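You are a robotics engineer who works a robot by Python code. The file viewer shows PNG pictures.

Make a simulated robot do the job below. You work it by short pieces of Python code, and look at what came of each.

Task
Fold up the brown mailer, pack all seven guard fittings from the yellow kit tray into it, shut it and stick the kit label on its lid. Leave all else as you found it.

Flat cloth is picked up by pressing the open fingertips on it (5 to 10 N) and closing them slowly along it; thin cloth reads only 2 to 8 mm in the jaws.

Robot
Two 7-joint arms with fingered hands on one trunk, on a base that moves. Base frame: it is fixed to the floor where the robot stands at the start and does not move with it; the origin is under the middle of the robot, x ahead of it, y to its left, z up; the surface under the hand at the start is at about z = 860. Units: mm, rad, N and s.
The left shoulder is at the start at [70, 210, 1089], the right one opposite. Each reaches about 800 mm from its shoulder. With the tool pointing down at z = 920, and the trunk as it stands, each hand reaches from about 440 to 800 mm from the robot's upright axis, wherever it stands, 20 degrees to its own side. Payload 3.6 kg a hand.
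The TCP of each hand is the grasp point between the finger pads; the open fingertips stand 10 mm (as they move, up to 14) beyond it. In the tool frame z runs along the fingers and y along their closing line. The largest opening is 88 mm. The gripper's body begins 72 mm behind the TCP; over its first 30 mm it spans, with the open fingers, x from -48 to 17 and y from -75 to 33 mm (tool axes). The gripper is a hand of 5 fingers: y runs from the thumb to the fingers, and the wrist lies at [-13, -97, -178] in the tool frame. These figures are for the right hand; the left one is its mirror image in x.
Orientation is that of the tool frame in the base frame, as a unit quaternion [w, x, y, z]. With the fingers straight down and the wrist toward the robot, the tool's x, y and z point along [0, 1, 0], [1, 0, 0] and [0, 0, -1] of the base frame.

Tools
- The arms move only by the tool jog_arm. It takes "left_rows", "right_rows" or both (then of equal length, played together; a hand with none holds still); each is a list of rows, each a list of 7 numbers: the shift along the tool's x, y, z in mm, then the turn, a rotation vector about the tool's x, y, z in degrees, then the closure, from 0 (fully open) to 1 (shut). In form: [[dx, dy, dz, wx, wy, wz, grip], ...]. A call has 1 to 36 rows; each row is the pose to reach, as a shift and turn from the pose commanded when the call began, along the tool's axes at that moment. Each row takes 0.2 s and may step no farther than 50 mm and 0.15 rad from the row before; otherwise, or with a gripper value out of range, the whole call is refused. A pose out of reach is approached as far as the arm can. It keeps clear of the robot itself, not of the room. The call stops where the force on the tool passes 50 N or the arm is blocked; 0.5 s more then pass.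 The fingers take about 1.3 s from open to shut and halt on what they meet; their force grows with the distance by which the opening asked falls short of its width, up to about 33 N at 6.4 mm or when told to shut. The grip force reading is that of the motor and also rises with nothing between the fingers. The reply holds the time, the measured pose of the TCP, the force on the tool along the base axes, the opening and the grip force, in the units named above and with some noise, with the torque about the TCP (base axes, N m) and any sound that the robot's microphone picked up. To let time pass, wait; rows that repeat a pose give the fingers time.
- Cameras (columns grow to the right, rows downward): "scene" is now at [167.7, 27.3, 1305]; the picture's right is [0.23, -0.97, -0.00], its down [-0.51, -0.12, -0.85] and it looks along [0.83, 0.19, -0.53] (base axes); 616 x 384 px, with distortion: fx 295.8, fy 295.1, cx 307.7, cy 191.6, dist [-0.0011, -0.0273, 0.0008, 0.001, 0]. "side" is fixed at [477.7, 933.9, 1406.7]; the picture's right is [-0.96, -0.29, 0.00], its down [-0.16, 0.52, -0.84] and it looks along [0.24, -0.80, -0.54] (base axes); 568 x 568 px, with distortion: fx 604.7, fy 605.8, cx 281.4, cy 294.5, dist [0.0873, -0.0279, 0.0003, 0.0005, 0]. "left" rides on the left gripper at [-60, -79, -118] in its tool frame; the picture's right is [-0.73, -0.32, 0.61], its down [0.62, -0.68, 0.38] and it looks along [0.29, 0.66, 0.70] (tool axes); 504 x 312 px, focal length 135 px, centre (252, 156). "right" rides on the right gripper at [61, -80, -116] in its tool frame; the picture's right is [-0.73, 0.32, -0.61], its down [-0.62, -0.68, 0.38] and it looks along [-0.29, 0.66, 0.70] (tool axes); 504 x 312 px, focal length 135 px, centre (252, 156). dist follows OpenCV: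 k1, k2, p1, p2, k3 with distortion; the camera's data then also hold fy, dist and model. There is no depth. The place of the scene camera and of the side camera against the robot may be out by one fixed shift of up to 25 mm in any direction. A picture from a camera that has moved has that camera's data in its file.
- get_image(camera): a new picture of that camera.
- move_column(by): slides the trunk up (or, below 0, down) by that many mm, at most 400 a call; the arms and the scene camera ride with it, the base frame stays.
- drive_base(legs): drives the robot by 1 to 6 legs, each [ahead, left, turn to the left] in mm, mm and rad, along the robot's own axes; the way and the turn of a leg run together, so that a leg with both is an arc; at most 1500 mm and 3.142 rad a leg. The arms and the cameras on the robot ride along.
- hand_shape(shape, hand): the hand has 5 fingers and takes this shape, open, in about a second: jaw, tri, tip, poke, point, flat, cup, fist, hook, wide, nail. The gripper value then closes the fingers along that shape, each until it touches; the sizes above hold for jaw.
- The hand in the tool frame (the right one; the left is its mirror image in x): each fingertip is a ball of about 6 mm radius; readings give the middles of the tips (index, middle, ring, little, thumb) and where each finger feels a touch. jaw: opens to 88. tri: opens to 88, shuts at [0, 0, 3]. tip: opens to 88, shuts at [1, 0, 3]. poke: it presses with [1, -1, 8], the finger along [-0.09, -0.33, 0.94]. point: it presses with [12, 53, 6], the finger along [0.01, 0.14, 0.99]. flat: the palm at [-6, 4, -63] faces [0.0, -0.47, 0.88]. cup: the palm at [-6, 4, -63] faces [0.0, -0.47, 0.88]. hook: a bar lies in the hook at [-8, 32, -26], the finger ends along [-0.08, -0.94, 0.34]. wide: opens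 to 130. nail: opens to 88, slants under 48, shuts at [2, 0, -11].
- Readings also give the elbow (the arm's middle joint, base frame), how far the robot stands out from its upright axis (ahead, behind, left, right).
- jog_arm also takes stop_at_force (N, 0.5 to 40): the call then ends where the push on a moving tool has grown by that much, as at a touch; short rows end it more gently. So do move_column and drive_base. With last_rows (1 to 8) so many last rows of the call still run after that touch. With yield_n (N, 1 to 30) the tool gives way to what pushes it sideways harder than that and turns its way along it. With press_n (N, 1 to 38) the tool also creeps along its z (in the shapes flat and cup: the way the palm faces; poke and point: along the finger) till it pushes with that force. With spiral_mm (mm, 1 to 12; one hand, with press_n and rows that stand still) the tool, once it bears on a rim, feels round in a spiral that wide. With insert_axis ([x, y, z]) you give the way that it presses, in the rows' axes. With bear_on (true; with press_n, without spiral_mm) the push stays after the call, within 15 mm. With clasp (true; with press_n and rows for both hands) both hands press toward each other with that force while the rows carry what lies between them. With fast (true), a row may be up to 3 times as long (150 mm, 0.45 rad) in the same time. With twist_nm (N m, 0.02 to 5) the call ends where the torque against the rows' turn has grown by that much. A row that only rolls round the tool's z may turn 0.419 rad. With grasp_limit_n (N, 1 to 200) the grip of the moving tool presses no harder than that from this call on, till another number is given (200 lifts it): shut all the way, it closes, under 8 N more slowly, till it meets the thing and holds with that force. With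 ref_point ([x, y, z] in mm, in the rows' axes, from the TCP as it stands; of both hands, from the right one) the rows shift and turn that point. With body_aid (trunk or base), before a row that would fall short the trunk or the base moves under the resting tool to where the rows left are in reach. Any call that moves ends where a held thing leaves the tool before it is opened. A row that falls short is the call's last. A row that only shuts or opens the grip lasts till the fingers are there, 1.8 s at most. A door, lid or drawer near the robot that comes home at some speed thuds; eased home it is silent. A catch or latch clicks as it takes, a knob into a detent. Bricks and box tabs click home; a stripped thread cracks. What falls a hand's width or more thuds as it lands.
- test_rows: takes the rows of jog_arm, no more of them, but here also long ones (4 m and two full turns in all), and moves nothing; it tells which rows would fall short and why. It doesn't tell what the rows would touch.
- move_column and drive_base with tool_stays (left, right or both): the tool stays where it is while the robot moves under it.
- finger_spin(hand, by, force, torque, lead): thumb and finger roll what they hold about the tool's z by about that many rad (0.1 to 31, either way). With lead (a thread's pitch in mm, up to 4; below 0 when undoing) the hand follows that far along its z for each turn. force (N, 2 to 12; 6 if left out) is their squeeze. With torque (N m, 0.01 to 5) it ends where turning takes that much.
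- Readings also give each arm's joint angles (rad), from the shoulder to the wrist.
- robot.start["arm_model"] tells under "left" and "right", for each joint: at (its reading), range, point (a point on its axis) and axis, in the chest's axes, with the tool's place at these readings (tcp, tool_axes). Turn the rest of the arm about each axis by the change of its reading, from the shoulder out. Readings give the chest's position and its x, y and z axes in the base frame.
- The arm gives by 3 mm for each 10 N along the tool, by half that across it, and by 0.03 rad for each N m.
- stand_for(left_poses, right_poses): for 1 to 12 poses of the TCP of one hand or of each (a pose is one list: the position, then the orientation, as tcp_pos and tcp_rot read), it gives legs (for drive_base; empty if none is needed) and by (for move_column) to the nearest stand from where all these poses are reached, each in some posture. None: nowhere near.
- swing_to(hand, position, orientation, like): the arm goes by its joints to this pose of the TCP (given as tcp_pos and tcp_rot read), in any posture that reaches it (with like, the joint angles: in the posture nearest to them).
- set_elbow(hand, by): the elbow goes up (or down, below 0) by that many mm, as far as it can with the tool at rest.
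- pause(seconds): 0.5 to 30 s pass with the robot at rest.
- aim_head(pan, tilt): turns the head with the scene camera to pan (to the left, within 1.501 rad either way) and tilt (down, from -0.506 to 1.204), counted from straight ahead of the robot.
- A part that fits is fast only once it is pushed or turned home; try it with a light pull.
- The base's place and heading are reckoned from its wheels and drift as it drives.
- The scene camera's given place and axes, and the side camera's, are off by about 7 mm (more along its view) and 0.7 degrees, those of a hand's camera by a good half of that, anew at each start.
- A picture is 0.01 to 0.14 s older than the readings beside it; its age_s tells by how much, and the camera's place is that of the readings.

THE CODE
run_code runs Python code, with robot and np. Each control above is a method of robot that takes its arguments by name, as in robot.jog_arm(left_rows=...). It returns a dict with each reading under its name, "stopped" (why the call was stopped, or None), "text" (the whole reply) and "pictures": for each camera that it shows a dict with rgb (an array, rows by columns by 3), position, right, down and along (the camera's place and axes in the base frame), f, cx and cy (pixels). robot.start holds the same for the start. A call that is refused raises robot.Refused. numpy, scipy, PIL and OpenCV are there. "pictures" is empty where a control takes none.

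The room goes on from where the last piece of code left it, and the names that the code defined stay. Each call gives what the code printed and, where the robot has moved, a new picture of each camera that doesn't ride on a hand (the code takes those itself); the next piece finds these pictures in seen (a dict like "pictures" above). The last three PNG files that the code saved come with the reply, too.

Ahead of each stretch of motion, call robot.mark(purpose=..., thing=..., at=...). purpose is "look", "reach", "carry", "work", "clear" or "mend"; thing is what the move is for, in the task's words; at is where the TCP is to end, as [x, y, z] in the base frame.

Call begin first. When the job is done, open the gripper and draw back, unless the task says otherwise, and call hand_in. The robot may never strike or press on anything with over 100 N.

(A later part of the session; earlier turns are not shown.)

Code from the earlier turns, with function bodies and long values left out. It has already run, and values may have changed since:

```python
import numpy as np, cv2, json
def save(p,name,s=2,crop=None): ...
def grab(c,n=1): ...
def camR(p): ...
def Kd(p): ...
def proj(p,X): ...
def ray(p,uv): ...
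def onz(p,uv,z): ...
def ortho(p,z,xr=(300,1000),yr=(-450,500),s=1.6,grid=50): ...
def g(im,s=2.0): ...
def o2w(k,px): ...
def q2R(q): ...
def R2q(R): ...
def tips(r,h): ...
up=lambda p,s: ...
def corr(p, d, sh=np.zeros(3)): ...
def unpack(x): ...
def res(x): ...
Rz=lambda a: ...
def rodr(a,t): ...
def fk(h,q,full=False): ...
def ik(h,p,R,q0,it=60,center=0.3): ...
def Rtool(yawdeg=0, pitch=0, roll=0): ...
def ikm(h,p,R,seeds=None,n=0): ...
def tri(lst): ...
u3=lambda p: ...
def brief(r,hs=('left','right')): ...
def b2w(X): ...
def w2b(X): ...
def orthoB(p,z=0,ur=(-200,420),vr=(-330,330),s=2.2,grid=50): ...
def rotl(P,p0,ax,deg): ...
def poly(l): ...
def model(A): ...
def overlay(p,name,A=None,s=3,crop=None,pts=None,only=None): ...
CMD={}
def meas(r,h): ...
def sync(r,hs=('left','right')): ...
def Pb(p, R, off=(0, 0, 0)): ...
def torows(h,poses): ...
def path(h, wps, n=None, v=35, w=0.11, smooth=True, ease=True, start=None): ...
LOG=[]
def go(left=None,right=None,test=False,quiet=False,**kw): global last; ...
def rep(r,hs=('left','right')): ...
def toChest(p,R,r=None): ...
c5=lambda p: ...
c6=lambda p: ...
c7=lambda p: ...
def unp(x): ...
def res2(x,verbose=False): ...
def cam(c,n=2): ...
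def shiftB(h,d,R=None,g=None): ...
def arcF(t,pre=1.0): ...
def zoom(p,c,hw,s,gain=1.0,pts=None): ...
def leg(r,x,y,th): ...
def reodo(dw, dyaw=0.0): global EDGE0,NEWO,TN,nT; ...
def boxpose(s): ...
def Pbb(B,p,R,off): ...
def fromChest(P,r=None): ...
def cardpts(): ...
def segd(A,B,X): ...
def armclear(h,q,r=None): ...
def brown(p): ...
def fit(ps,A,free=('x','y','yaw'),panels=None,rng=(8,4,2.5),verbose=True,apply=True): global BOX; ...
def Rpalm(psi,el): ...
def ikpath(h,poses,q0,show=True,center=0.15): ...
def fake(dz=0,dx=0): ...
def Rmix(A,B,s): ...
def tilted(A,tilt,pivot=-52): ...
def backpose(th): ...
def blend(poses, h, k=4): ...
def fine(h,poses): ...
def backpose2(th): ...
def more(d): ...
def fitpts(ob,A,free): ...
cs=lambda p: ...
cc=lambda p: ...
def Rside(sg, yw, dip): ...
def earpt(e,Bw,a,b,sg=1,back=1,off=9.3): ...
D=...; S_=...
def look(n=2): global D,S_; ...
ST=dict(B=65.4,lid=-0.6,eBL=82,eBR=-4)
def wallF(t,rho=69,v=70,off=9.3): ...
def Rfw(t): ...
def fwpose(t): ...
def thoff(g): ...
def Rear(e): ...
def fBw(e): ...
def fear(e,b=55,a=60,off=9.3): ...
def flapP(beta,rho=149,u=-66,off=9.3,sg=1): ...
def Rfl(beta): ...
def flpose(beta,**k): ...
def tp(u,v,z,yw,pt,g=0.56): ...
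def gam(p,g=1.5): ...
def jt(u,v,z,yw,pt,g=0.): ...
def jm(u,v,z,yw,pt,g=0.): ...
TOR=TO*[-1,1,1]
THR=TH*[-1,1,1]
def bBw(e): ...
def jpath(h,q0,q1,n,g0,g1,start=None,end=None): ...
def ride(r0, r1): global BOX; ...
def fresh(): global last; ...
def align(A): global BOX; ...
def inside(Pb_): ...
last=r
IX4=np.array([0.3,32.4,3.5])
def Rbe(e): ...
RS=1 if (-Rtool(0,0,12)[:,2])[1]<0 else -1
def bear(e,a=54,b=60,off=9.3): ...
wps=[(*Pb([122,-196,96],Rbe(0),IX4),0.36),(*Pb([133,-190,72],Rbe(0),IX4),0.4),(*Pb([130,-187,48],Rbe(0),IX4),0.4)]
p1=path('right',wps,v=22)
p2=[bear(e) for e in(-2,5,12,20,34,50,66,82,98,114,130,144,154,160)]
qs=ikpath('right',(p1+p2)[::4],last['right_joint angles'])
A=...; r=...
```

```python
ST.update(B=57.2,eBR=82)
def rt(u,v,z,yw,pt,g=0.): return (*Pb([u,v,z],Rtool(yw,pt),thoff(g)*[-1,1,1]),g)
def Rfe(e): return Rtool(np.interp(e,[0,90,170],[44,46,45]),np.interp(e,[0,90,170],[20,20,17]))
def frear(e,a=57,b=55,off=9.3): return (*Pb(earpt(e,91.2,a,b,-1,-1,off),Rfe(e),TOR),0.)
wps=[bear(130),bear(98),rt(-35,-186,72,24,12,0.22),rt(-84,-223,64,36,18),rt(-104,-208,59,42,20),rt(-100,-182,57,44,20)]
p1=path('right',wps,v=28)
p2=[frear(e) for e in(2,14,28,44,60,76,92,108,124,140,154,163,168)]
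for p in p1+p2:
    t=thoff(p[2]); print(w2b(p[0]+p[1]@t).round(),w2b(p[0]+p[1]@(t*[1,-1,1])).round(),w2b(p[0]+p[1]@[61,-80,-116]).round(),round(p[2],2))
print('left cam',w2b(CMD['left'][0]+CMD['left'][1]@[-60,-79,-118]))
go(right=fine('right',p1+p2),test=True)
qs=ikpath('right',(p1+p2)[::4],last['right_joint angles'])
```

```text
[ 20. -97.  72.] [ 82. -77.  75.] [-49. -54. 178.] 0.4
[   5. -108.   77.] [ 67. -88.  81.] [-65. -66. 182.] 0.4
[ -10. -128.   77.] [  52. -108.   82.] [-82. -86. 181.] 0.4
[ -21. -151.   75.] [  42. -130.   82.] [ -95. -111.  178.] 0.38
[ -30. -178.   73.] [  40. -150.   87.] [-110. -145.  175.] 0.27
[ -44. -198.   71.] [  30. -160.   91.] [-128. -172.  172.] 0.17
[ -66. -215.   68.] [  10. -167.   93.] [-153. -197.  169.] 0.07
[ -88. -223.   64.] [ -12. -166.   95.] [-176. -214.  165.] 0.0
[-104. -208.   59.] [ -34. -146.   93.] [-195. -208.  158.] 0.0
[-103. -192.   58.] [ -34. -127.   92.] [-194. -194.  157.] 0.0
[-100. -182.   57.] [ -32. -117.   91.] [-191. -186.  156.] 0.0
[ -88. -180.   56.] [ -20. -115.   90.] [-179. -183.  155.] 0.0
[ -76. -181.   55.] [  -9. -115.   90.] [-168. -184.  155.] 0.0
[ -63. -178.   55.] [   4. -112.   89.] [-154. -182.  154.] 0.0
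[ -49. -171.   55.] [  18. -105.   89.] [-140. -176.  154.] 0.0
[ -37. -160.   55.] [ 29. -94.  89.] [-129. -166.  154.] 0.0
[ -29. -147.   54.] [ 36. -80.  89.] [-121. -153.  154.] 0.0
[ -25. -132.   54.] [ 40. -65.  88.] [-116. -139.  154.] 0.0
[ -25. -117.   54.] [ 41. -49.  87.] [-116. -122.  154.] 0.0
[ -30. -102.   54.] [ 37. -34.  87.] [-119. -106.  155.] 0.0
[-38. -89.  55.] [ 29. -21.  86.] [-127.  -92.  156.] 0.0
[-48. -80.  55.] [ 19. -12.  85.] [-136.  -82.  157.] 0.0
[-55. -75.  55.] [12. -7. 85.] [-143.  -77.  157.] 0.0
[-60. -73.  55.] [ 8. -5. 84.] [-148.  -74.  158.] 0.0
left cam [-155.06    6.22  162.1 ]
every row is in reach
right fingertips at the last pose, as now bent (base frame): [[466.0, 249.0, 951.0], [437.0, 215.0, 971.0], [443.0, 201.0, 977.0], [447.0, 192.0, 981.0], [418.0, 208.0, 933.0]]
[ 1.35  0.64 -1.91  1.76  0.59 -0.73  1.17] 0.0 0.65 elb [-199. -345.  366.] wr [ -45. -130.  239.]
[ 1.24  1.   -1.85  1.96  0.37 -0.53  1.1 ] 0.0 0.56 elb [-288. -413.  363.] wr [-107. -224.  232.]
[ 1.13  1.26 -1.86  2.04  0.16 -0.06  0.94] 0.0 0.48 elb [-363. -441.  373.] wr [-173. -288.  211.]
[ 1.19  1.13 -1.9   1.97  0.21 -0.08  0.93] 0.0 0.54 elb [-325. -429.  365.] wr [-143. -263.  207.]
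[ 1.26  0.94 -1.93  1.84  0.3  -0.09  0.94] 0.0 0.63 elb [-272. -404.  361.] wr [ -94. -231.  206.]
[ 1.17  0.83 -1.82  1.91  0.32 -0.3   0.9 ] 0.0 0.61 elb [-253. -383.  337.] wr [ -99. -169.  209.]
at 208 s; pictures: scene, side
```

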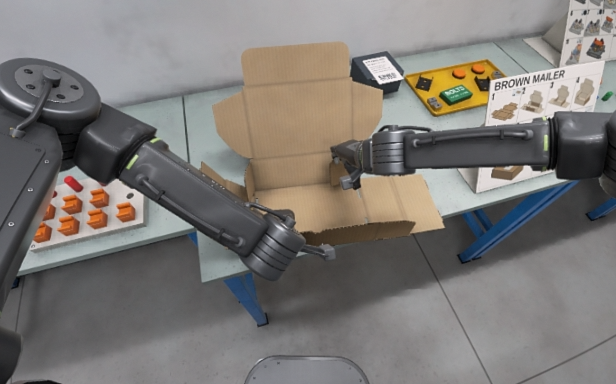

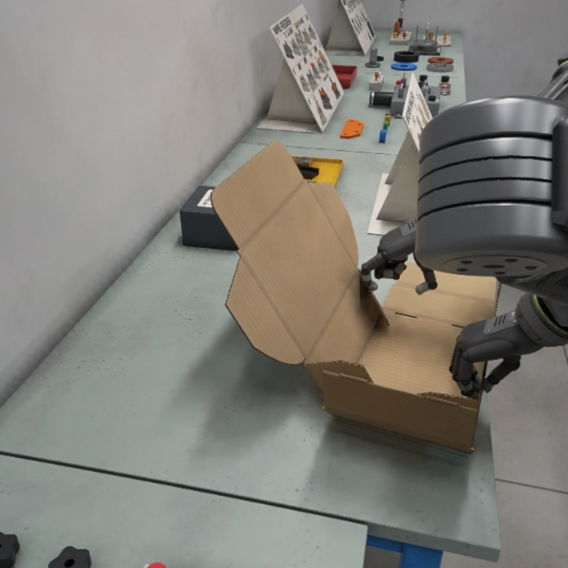

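```python
robot.mark(purpose="reach",thing="mailer front-right ear",at=[float(x) for x in p1[-1][0]])
r=go(right=fine('right',p1))
look(); A=dict(ST); overlay(S_,'o2.png',A,4,(280,90,500,260))
if not r['stopped'] and np.linalg.norm(r['right_contact_force'])<3:
    robot.mark(purpose="work",thing="mailer front-right ear",at=[float(x) for x in p2[-1][0]])
    r=go(right=fine('right',p2))
    look()
    A=fit([D,S_],dict(ST,eFR=165),free=('B','x','y','yaw'),panels=('lid','tuck','dL','dR','oR','iR','F'),apply=True,rng=(8,4,2))
    overlay(S_,'o3.png',A,3,(150,30,480,290)); overlay(gam(D),'o.png',A,4,(300,200,560,470))
```

```text
t=210.5 stopped=None
 left_still pressing with: 25
 left_touch: [[-4.9, 3.5, 1.6], [8.2, 1.9, 1.3], [22.7, 1.6, 0.2], -, [-0.6, -0.9, -1.0]]
 right joints allow a turn about the tool's z of: [1.396, -4.712]
 right: tcpB=[ -64.74 -149.53   76.  ] cmdB=[ -66.12 -149.7    74.57] F_B=[-0.02  0.2  -0.8 ] w=81.6 g=0.1
   idx=[ -30.55 -116.76   90.9 ] mid=[ -71.97 -165.94  112.43] thumb=[ -98.73 -181.97   57.72] q=[1.19, 1.189, -1.92, 2.056, 0.026, -0.105, 1.091] elb=[96.1, -138.1, 1232.4]
t=213.9 stopped=None
 left_still pressing with: 25
 left_touch: [[-4.7, 3.2, 2.4], [7.9, 2.0, 0.4], [22.7, -0.4, -0.2], -, [-1.0, -0.7, -1.4]]
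 right_touch: [-, -, -, -, [6.2, -53.0, -16.4]]
 right joints allow a turn about the tool's z of: [1.047, -5.236]
 right: tcpB=[-26.52 -38.39  71.4 ] cmdB=[-26.39 -39.14  70.22] F_B=[ 1.38 -0.89  0.  ] w=73.1 g=0.3
   idx=[ 7.52 -4.53 84.02] mid=[-32.1  -53.78 108.56] thumb=[-58.86 -68.12  56.59] q=[1.278, 0.81, -1.972, 2.007, 0.098, -0.393, 1.201] elb=[204.4, -94.0, 1213.3]
fit {'B': 56.6, 'x': -0.1, 'y': 0.3, 'yaw': 0.0} n [79, 85] mad 0.29
at 214 s; pictures: scene, side, o2.png, o3.png, o.png
```

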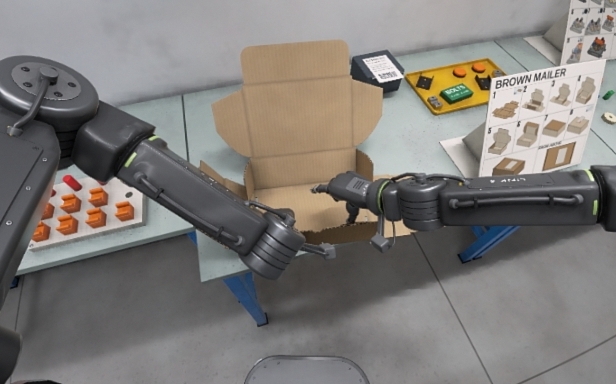

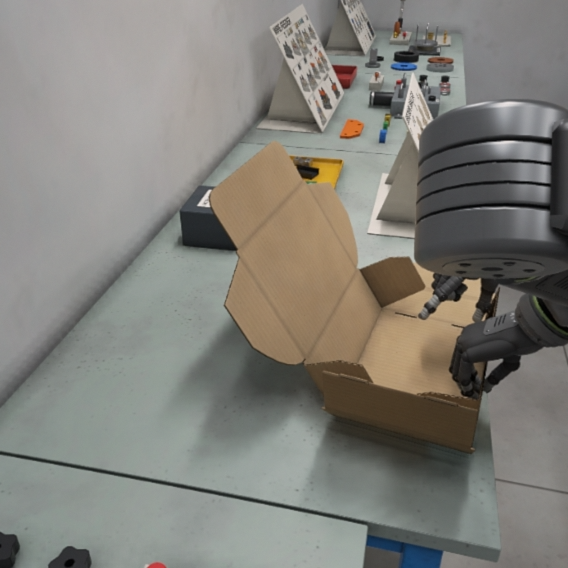

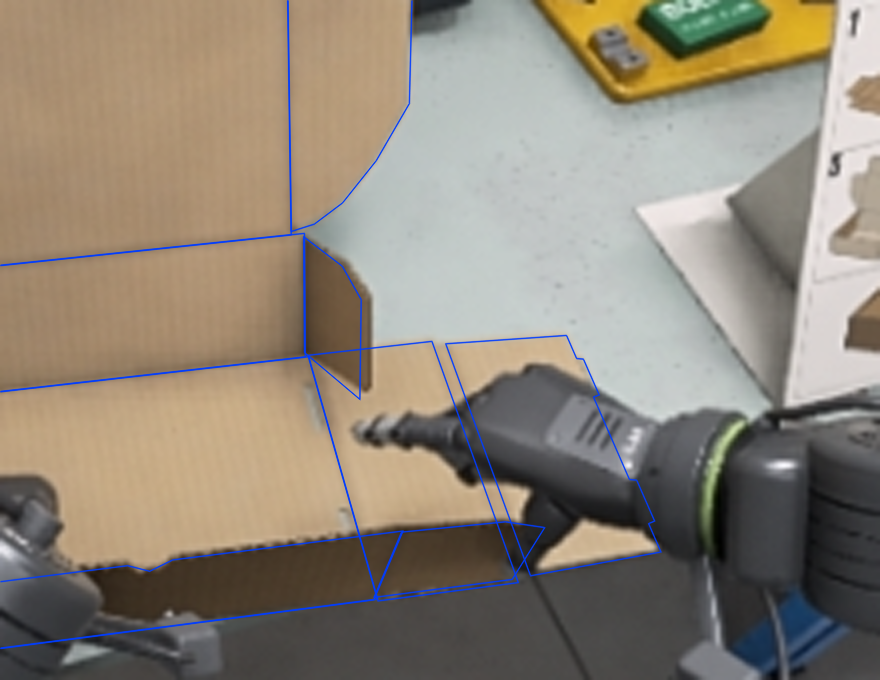

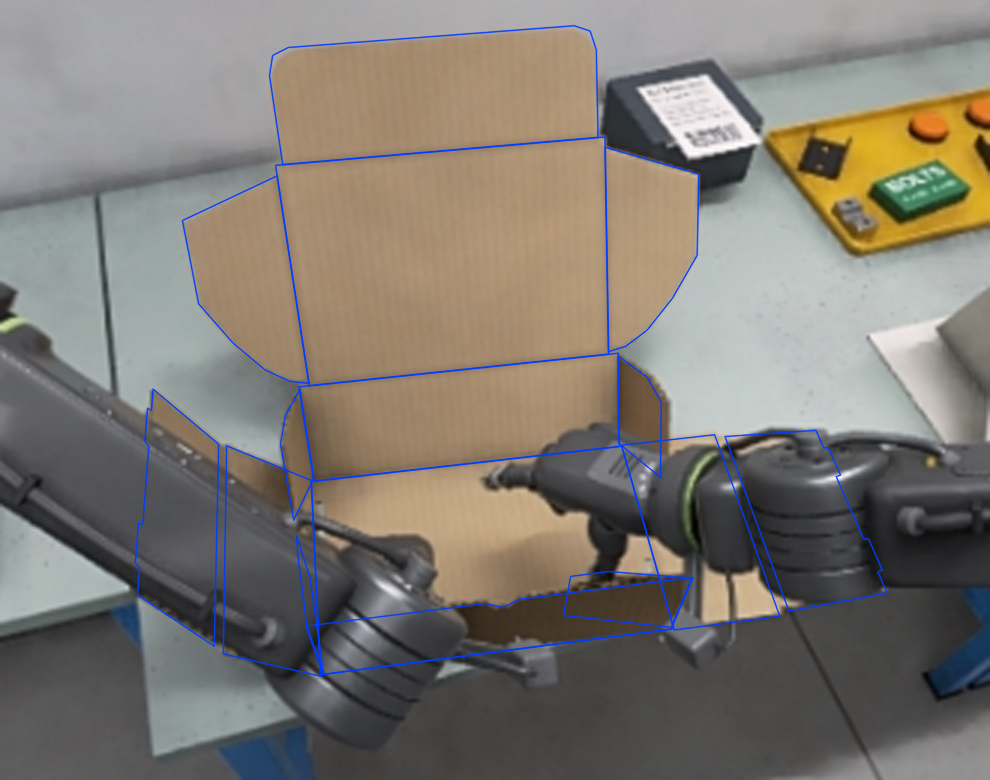

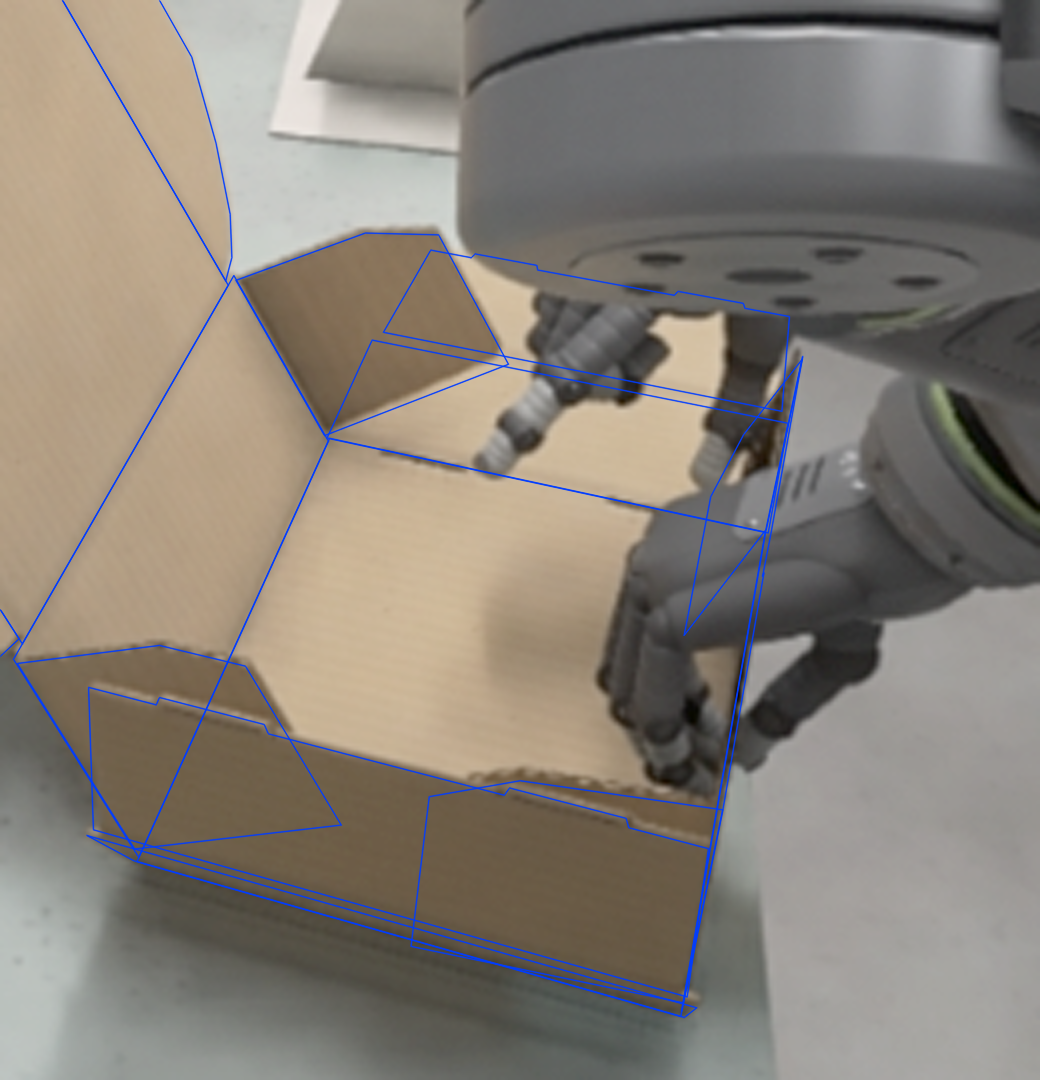

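```python
ST.update(B=56.6,eBR=77,eFR=90)
def Rfr(beta): return Rtool(np.interp(beta,[0,45,90],[28,42,62]),np.interp(beta,[0,30,90],[33,30,25]))
def frpose(beta,**k): return (*Pb(flapP(beta,sg=-1,**{**dict(u=-67),**k}),Rfr(beta),THR),0.56)
wps=[frear(138,a=60),frear(100,a=67),rt(-42,-162,82,42,23),rt(-92,-238,58,33,29,0.4),rt(-107,-284,8,28,33,.56),rt(-98,-284,-14.5,28,33,.56)]
p1=path('right',wps,v=30)
p1b=path('right',[frpose(0,off=13)],start=p1[-1],n=3,ease=False)
p2=[frpose(b) for b in(1,5,12,21,31,42,53,64,74,82,88)]
p3=path('right',[rt(-64,-122,146,66,22,.56),rt(-63,-106,140,70,18,.56),rt(-62,-90,129,73,14,.56),rt(-62,-78,115,75,10,.56)],v=14,start=p2[-1],ease=False)
for p in p1+p1b:
    t=thoff(p[2]); print(w2b(p[0]+p[1]@t).round(),w2b(p[0]+p[1]@(t*[1,-1,1])).round(),round(p[2],2))
go(right=fine('right',p1+p1b+p2+p3)[:36],test=True)
qs=ikpath('right',(p1+p1b+p2+p3)[::3],last['right_joint angles']); print(min(min(armclear('right',q)[0].values()) for q in qs))
```

```text
[-50. -78.  56.] [ 18. -11.  86.] 0.0
[-35. -93.  58.] [ 32. -25.  89.] 0.0
[ -25. -121.   63.] [ 41. -53.  97.] 0.0
[ -30. -144.   75.] [ 37. -80. 112.] 0.0
[ -44. -166.   82.] [  24. -106.  121.] 0.02
[ -57. -187.   80.] [   6. -136.  118.] 0.12
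[ -72. -208.   74.] [ -14. -164.  109.] 0.23
[ -85. -227.   64.] [ -33. -192.   98.] 0.33
[ -94. -247.   53.] [ -47. -218.   85.] 0.42
[-102. -270.   36.] [ -59. -245.   66.] 0.48
[-106. -285.   14.] [ -67. -264.   42.] 0.54
[-102. -286.   -5.] [ -64. -266.   23.] 0.56
[ -97. -286.  -14.] [ -59. -266.   13.] 0.56
[ -87. -283.  -14.] [ -49. -263.   13.] 0.56
[ -76. -281.  -14.] [ -38. -261.   13.] 0.56
[ -66. -278.  -14.] [ -28. -258.   13.] 0.56
every row is in reach
right fingertips at the last pose, as now bent (base frame): [[432.0, 265.0, 978.0], [419.0, 208.0, 1010.0], [431.0, 199.0, 1017.0], [439.0, 194.0, 1021.0], [399.0, 178.0, 963.0]]
[ 1.26  0.82 -1.94  1.98  0.17 -0.36  1.12] 0.0 0.54 elb [-241. -382.  346.] wr [-110. -157.  212.]
[ 1.32  0.98 -1.94  1.93  0.22 -0.14  1.06] 0.0 0.58 elb [-278. -412.  367.] wr [-100. -228.  224.]
[ 0.77  1.26 -1.43  2.01 -0.07 -0.05  1.15] 0.0 0.5 elb [-381. -439.  341.] wr [-167. -294.  204.]
[-0.19  1.18 -0.49  1.87 -0.17  0.18  1.03] 0.0 0.65 elb [-465. -420.  292.] wr [-221. -353.  144.]
[-0.18  1.   -0.47  1.64 -0.2   0.31  0.94] 0.0 0.87 elb [-467. -393.  247.] wr [-224. -367.   86.]
[-0.02  0.98 -0.6   1.59 -0.23  0.28  0.99] 0.0 0.93 elb [-440. -391.  240.] wr [-193. -359.   86.]
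[ 0.06  1.11 -0.69  1.69 -0.23  0.26  1.09] 0.0 0.82 elb [-433. -414.  273.] wr [-186. -364.  124.]
[ 0.49  1.31 -1.08  1.9  -0.39  0.23  1.41] 0.0 0.61 elb [-407. -441.  339.] wr [-166. -348.  202.]
[ 1.05  1.27 -1.55  2.03 -0.83  0.29  1.92] 0.0 0.49 elb [-365. -442.  366.] wr [-135. -298.  257.]
[ 1.22  1.13 -1.68  2.03 -1.03  0.36  2.13] 0.0 0.48 elb [-320. -431.  368.] wr [-109. -253.  272.]
[ 1.35  0.96 -1.8   1.99 -1.23  0.44  2.35] 0.0 0.53 elb [-270. -409.  374.] wr [ -84. -206.  275.]
91.59609429800844
at 216 s; pictures: scene, side
```

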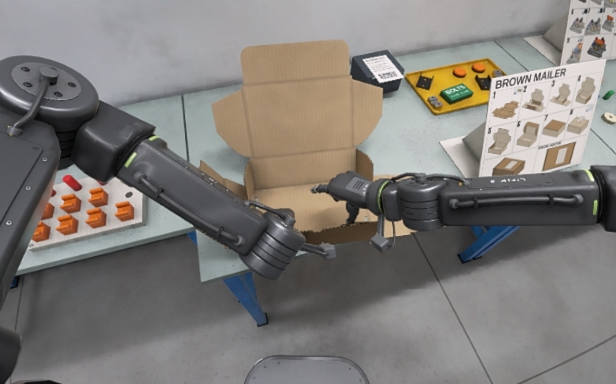

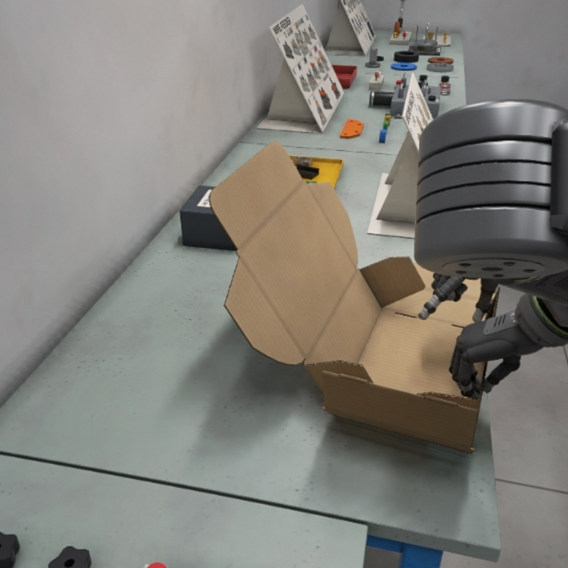

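```python
robot.mark(purpose="reach",thing="mailer right side flap",at=[float(x) for x in p1b[-1][0]])
r=go(right=fine('right',p1+p1b))
look()
A=fit([D,S_],dict(ST),free=('B','x','y','yaw'),panels=('lid','tuck','dL','dR','oR','iR','F'),apply=True,rng=(5,3,2))
overlay(S_,'o3.png',A,5,(290,130,490,270)); overlay(gam(D),'o.png',A,5,(340,220,560,400))
Rr=cam('right'); overlay(gam(Rr),'r.png',A,3,only=('iR','oR','eFR','eBR'))
```

```text
t=220.0 stopped=None
 left_still pressing with: 25
 left_touch: [[-4.9, 2.9, 1.8], [7.8, 2.4, 1.1], [23.6, 1.0, 0.0], -, [-0.3, -0.7, -1.1]]
 right joints allow a turn about the tool's z of: [2.269, -4.189]
 right: tcpB=[ -41.67 -263.03   -9.2 ] cmdB=[ -41.9  -264.01  -10.29] F_B=[ 0.22 -0.28  0.4 ] w=38.8 g=0.1
   idx=[ -27.89 -254.86   12.71] mid=[ -58.63 -281.2    22.25] thumb=[ -66.77 -275.07  -13.25] q=[-0.019, 0.962, -0.581, 1.576, -0.311, 0.286, 1.063] elb=[2.6, -83.5, 1101.7]
fit {'B': 56.7, 'x': 0.1, 'y': -0.2, 'yaw': 0.1} n [80, 93] mad 0.27
at 220 s; pictures: scene, side, o3.png, o.png, r.png
```

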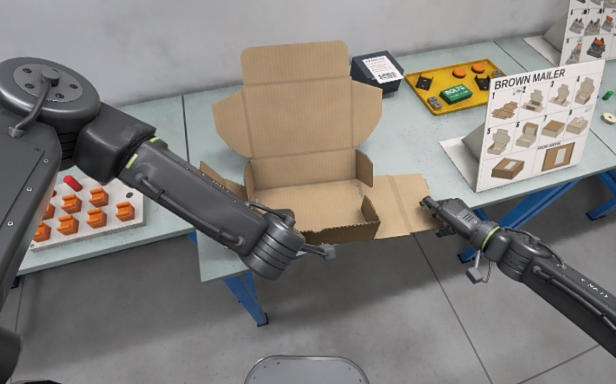

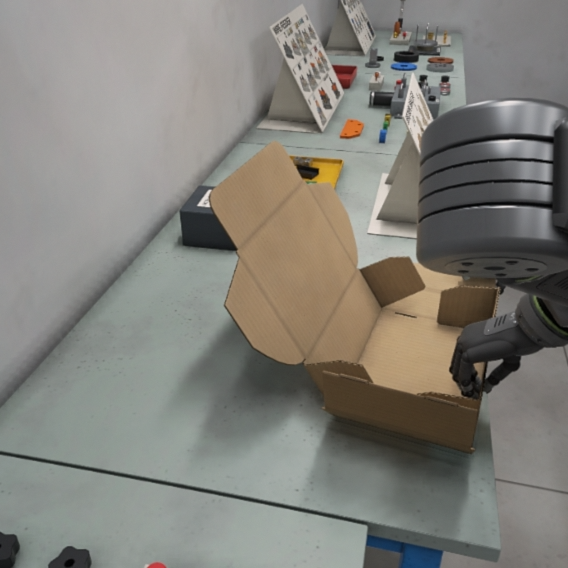

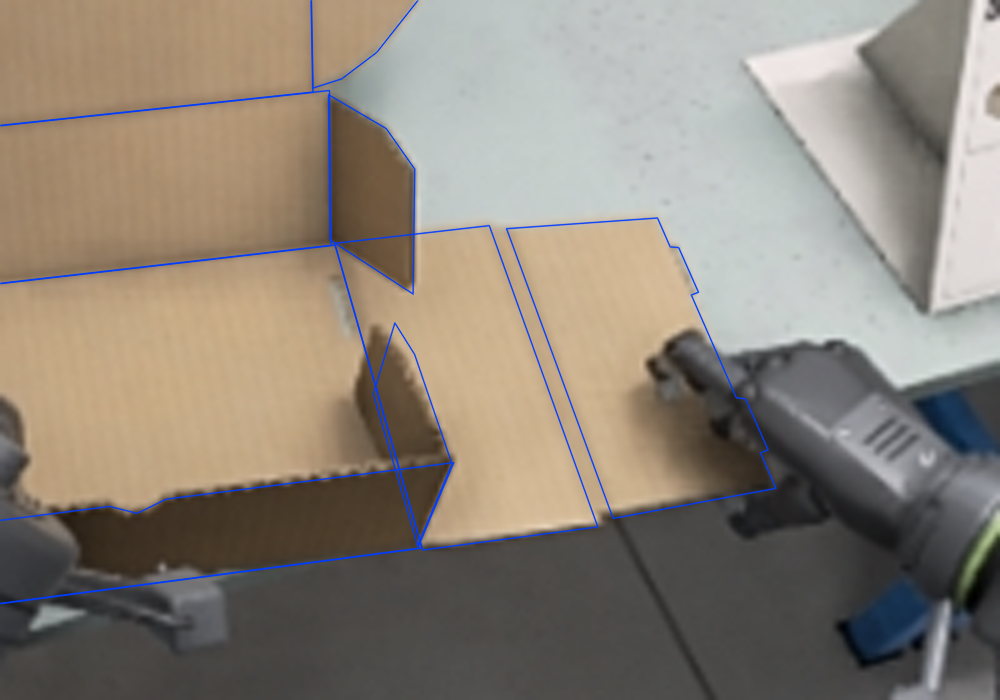

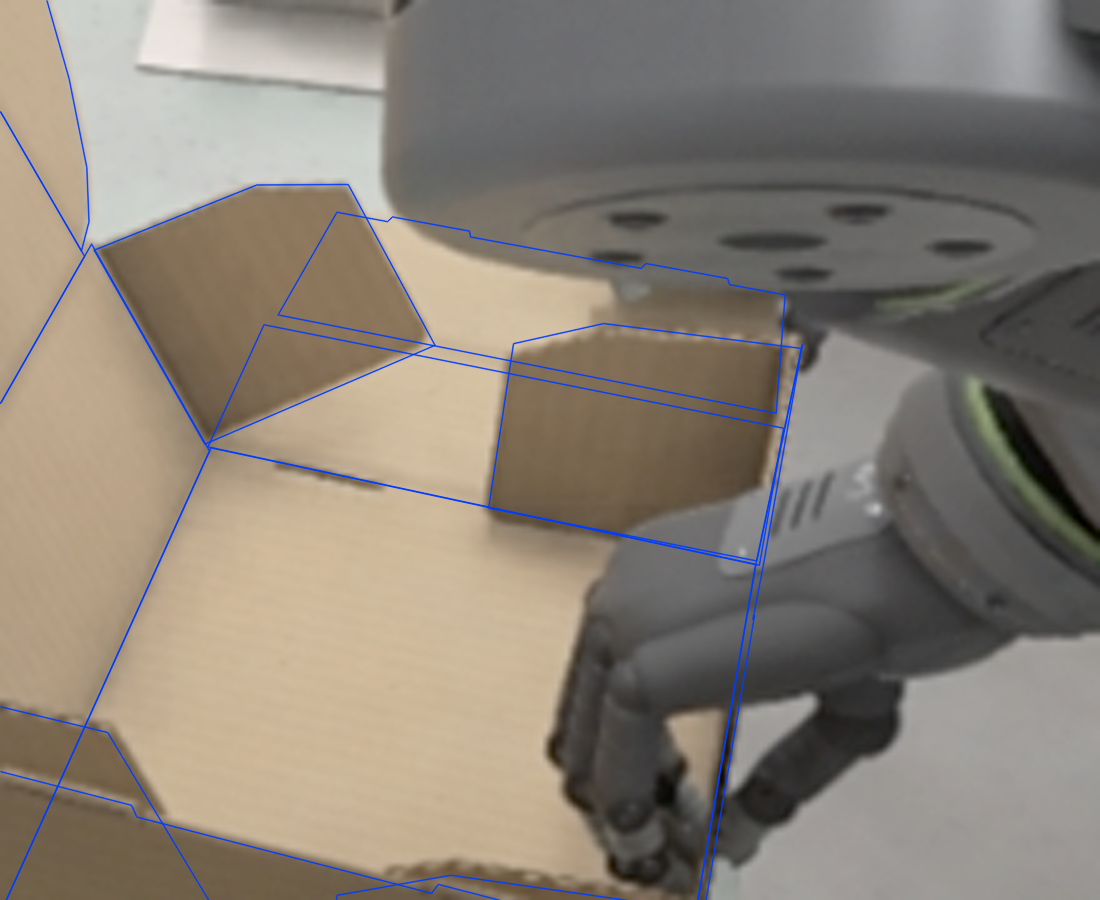

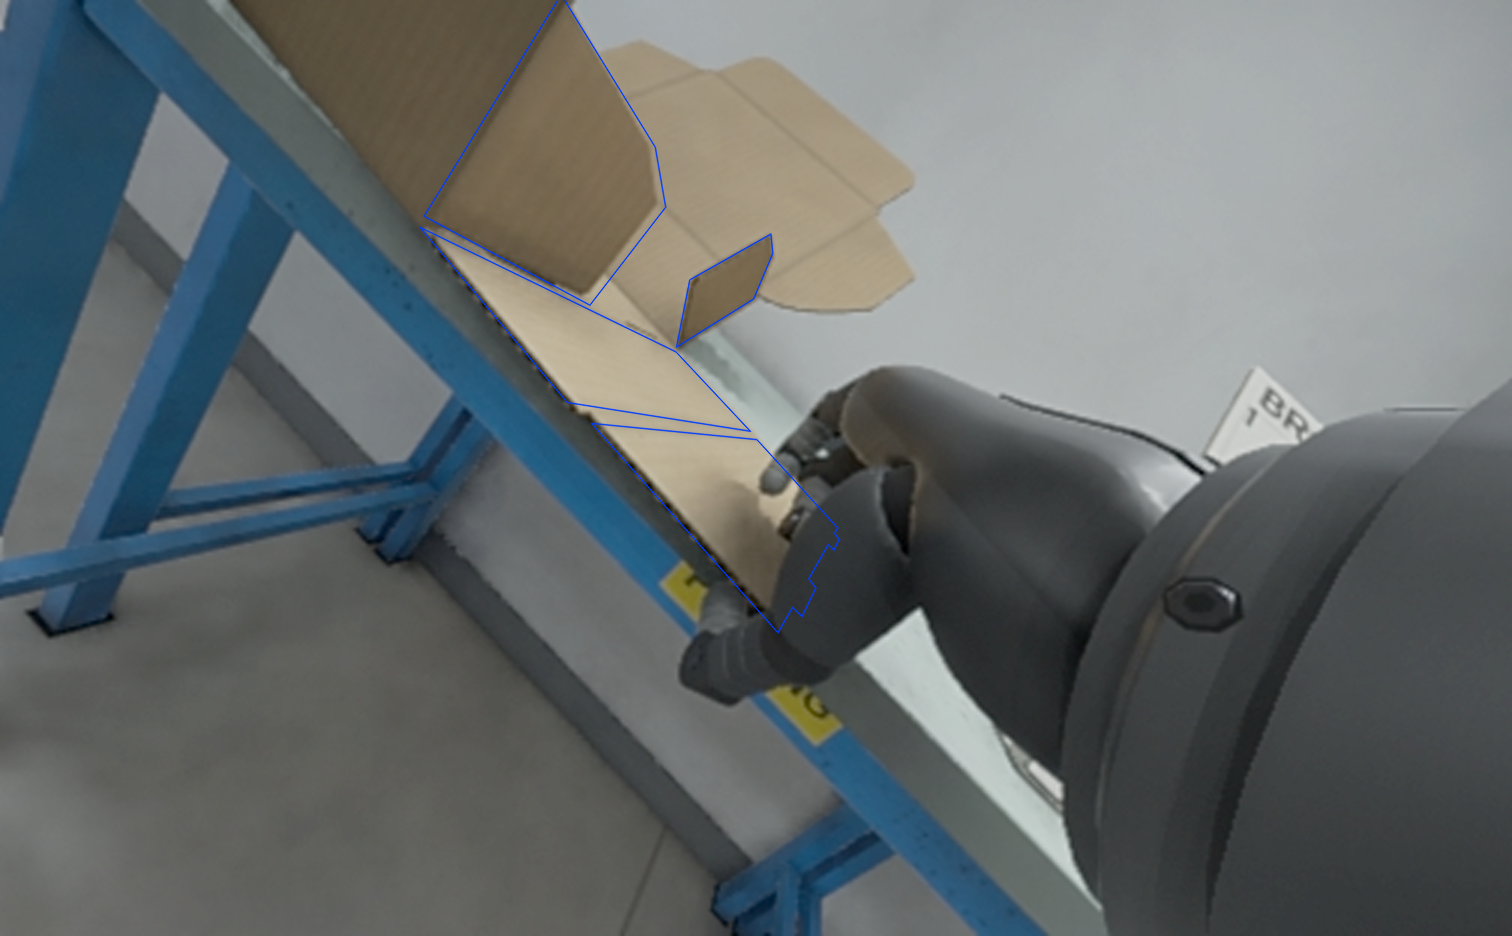

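```python
ST.update(eFR=95)
robot.mark(purpose="work",thing="mailer right side flap",at=[float(x) for x in p3[-1][0]])
r=go(right=fine('right',p2+p3))
look()
A=fit([D,S_],dict(ST,oR=92,iR=55),free=('B','x','y','yaw'),panels=('lid','tuck','dL','dR','F'),apply=True,rng=(5,3,2))
overlay(S_,'o3.png',A,4,(200,100,490,280)); overlay(gam(D),'o.png',A,4,(300,200,560,470))
Rr=cam('right'); overlay(gam(Rr),'r.png',A,3,only=('iR','oR','eFR','eBR'))
```

```text
t=224.0 stopped=None
 left_still pressing with: 25
 left_touch: [[-4.8, 3.6, 2.3], [8.3, 1.8, 2.0], [23.7, 0.3, 0.4], -, [-1.7, -0.5, -0.6]]
 right_touch: [-, -, -, -, [4.9, -22.9, -5.1]]
 right joints allow a turn about the tool's z of: [0.175, -4.887]
 right: tcpB=[-54.75 -52.85 109.3 ] cmdB=[-53.99 -51.69 108.02] F_B=[-0.73 -0.86  1.9 ] w=39.1 g=0.1
   idx=[-49.39 -30.22 123.3 ] mid=[-49.82 -63.92 147.44] thumb=[-62.45 -79.26 116.28] q=[1.234, 0.876, -1.688, 1.948, -1.457, 0.567, 2.51] elb=[189.1, -103.6, 1216.9]
fit {'B': 57.2, 'x': -0.2, 'y': -0.2, 'yaw': -0.0} n [75, 81] mad 0.3
at 224 s; pictures: scene, side, o3.png, o.png, r.png
```

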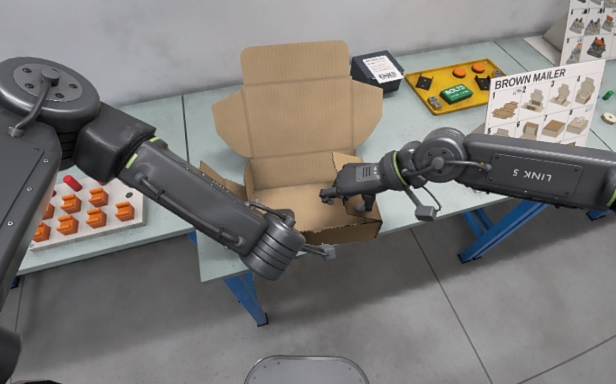

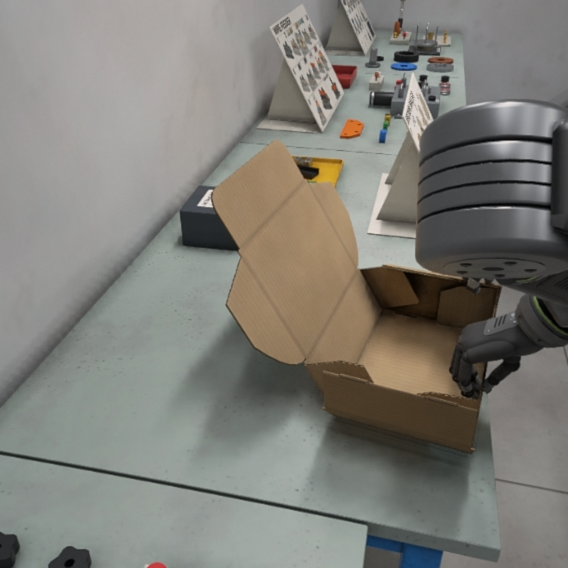

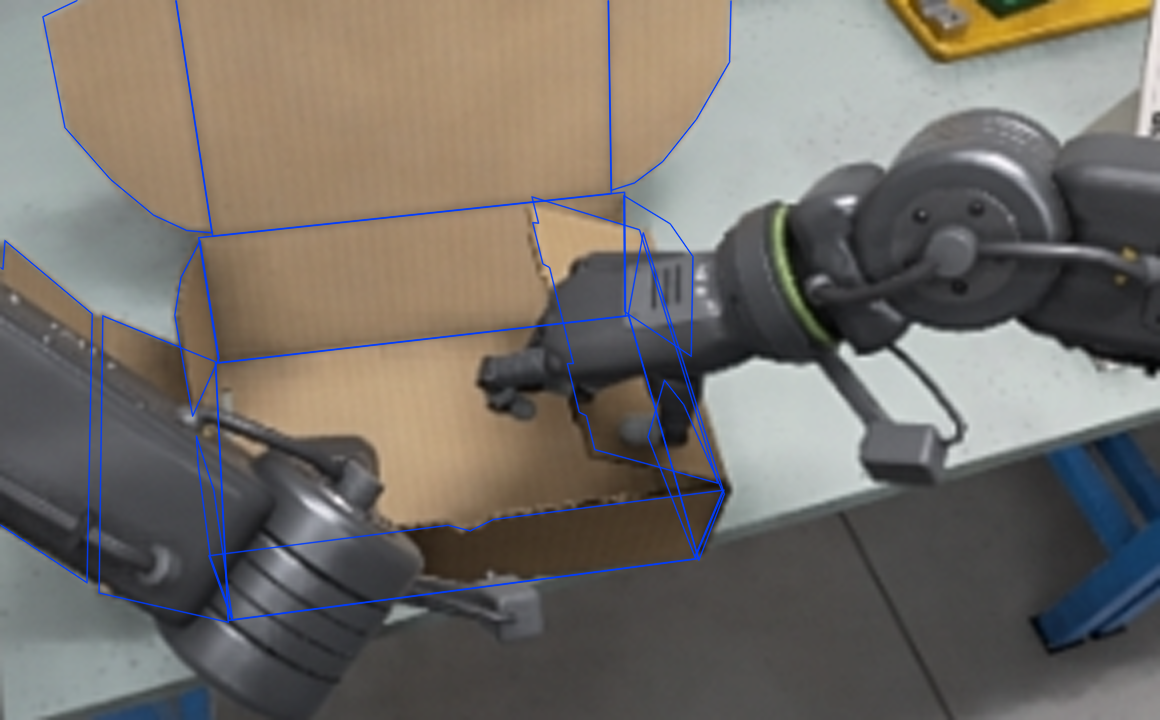

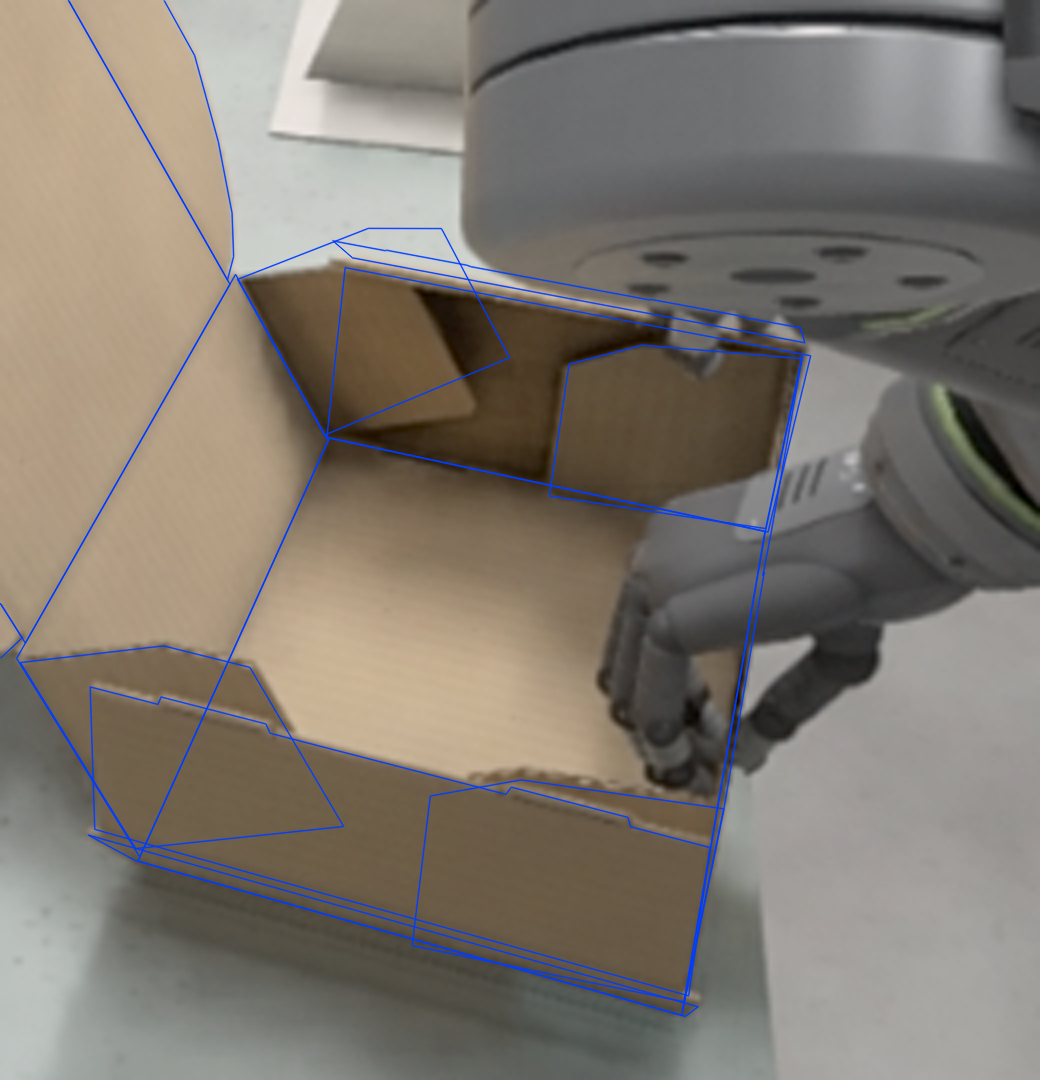

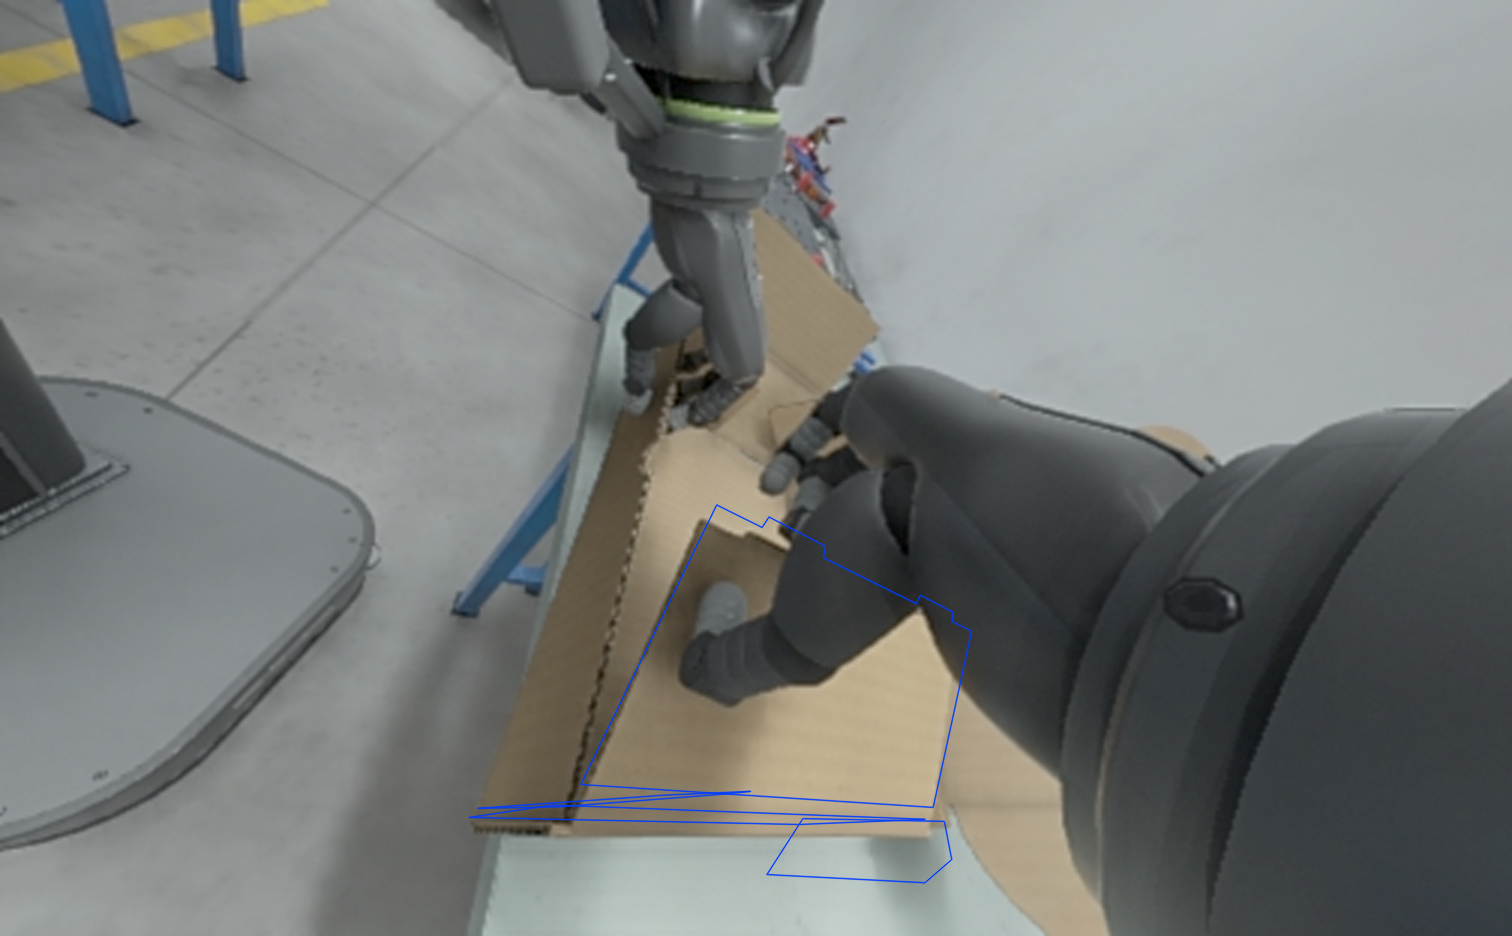

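```python
def roll(phi,sg=-1,rho=None,zt=None,gap=1.5,u0=-10,yaw=None,wo=137.5):
    # jaw pose: fingertips on the inner wall at fold angle phi, thumb outside the outer wall
    if rho is None: rho=np.interp(phi,[60,90,130,180],[62,58,53,49])
    f=np.radians(phi); d=np.interp(phi,[60,120,180],[1.5,3.5,5.]); t=np.array([-np.sin(f),np.cos(f)]); n=np.array([np.cos(f),np.sin(f)])
    Fp=np.array([127,78.])+rho*t+(9.3+d)*n
    if zt is None: zt=np.interp(phi,[60,90,120,150,180],[54,50,43,35,29])
    Tp=np.array([wo+gap,zt]); sp=np.linalg.norm(Fp-Tp); pt=np.degrees(np.arctan2(Fp[1]-Tp[1],Tp[0]-Fp[0]))
    g=np.clip((100-sp)/88,0,1); mid=(Fp+Tp)/2
    yw=-sg*(yaw if yaw is not None else np.interp(phi,[60,120],[85,90]))
    return (*Pb([u0,sg*mid[0],mid[1]],Rtool(yw,pt),[0,0,2.]),g)
def ftip(w,z,sg=-1,u0=-10,yaw=85,pt=42,g=0.): return (*Pb([u0,sg*w,z],Rtool(-sg*yaw,pt),[0,50-44*g,2.5]),g)
pre=ftip(240,118,yaw=72,u0=-8)
wps=[rt(-62,-97,138,72,17,.56),rt(-58,-150,153,70,23,.56),rt(-52,-207,143,70,28,.56),rt(-44,-255,132,70,34,.56),(pre[0],pre[1],0.45)]
p1=path('right',wps,v=30)
p2=path('right',[ftip(213,114,yaw=73),ftip(186,130,yaw=76),ftip(152,139,yaw=79),ftip(117,137,yaw=82),ftip(92,126,yaw=84),roll(66)],v=22,start=(pre[0],pre[1],0.))
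p3=[roll(f) for f in(74,84,95,107,120,133,146,158,168,175)]
for p in p1+p2+p3: print(w2b(p[0]+p[1]@[0,50-44*p[2],2.5]).round(),w2b(p[0]+p[1]@[0,-50+44*p[2],1]).round(),round(p[2],2),round(np.degrees(np.arcsin(p[1][2,1]))))
go(right=fine('right',p1+p2),test=True)
qs=ikpath('right',(p1+p2+p3)[::3],last['right_joint angles']); print([round(min(armclear('right',q)[0].values())) for q in qs])
```

```text
[-47. -31. 119.] [-60. -79. 110.] 0.56 12
[-45. -42. 135.] [-60. -89. 123.] 0.56 16
[-43. -63. 149.] [ -58. -109.  134.] 0.56 19
[-40. -91. 159.] [ -56. -136.  141.] 0.56 22
[ -37. -117.  160.] [ -53. -161.  140.] 0.56 24
[ -35. -144.  156.] [ -51. -187.  135.] 0.56 27
[ -32. -171.  153.] [ -47. -213.  130.] 0.56 29
[ -28. -198.  151.] [ -42. -239.  125.] 0.56 33
[ -23. -219.  144.] [ -38. -261.  115.] 0.54 36
[ -18. -238.  129.] [ -33. -280.   95.] 0.5 39
[ -14. -249.  113.] [ -29. -293.   76.] 0.46 41
[ -13. -254.  105.] [ -27. -298.   65.] 0.45 42
[  -9. -233.  116.] [ -32. -305.   50.] 0.0 42
[ -10. -218.  114.] [ -32. -290.   48.] 0.0 42
[ -10. -201.  120.] [ -31. -273.   54.] 0.0 42
[ -10. -184.  131.] [ -28. -257.   65.] 0.0 42
[ -10. -165.  137.] [ -26. -239.   71.] 0.0 42
[ -10. -145.  139.] [ -24. -220.   73.] 0.0 42
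[ -10. -126.  138.] [ -21. -200.   72.] 0.0 42
[ -10. -107.  134.] [ -20. -182.   68.] 0.0 42
[-10. -90. 124.] [ -17. -164.   59.] 0.02 42
[ -9. -80. 116.] [ -14. -147.   56.] 0.11 43
[ -7. -75. 113.] [ -13. -140.   54.] 0.15 43
[ -8. -72. 105.] [ -12. -140.   53.] 0.17 39
[ -8. -70.  95.] [ -12. -139.   52.] 0.2 33
[ -9. -69.  84.] [ -11. -139.   50.] 0.24 27
[ -9. -70.  73.] [ -11. -139.   47.] 0.29 22
[-10. -73.  61.] [ -10. -139.   44.] 0.36 16
[-10. -79.  51.] [ -10. -139.   41.] 0.45 11
[-10. -87.  42.] [ -10. -139.   37.] 0.54 7
[-10. -95.  36.] [ -10. -139.   34.] 0.64 4
[ -10. -103.   32.] [ -10. -139.   32.] 0.73 1
[ -10. -109.   30.] [ -10. -139.   31.] 0.79 0
every row is in reach
right fingertips at the last pose, as now bent (base frame): [[455.0, 170.0, 972.0], [458.0, 129.0, 975.0], [469.0, 120.0, 977.0], [478.0, 114.0, 981.0], [449.0, 133.0, 938.0]]
[ 1.21  0.9  -1.65  1.96 -1.43  0.56  2.48] 0.0 0.52 elb [-263. -397.  350.] wr [ -77. -185.  270.]
[ 1.08  1.11 -1.46  1.95 -1.    0.58  2.04] 0.0 0.57 elb [-322. -427.  354.] wr [ -89. -265.  280.]
[ 0.88  1.18 -1.27  1.71 -0.59  0.8   1.55] 0.0 0.62 elb [-354. -434.  344.] wr [ -87. -358.  251.]
[ 0.79  1.08 -1.2   1.28 -0.35  1.15  1.22] 0.0 0.26 elb [-338. -420.  316.] wr [ -74. -441.  192.]
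[ 0.79  0.97 -1.25  1.04 -0.28  1.3   1.1 ] 0.0 0.12 elb [-316. -402.  296.] wr [ -67. -456.  151.]
[ 0.84  0.97 -1.3   1.21 -0.3   1.2   1.15] 0.0 0.22 elb [-312. -404.  302.] wr [ -53. -410.  166.]
[ 0.89  0.91 -1.35  1.3  -0.34  1.12  1.2 ] 0.0 0.29 elb [-294. -394.  300.] wr [ -32. -355.  173.]
[ 0.89  0.79 -1.39  1.25 -0.35  1.11  1.17] 0.0 0.31 elb [-269. -370.  283.] wr [ -15. -307.  151.]
[ 0.99  0.78 -1.49  1.32 -0.49  1.    1.29] 0.0 0.42 elb [-256. -370.  299.] wr [  -7. -284.  171.]
[ 1.15  0.75 -1.67  1.4  -0.76  0.88  1.52] 0.0 0.53 elb [-234. -366.  324.] wr [   3. -249.  198.]
[ 1.24  0.72 -1.79  1.45 -1.    0.81  1.76] 0.0 0.6 elb [-220. -360.  341.] wr [   3. -225.  208.]
[231, 194, 141, 79, 54, 69, 67, 70, 87, 115, 138]
at 224 s; pictures: scene, side
```

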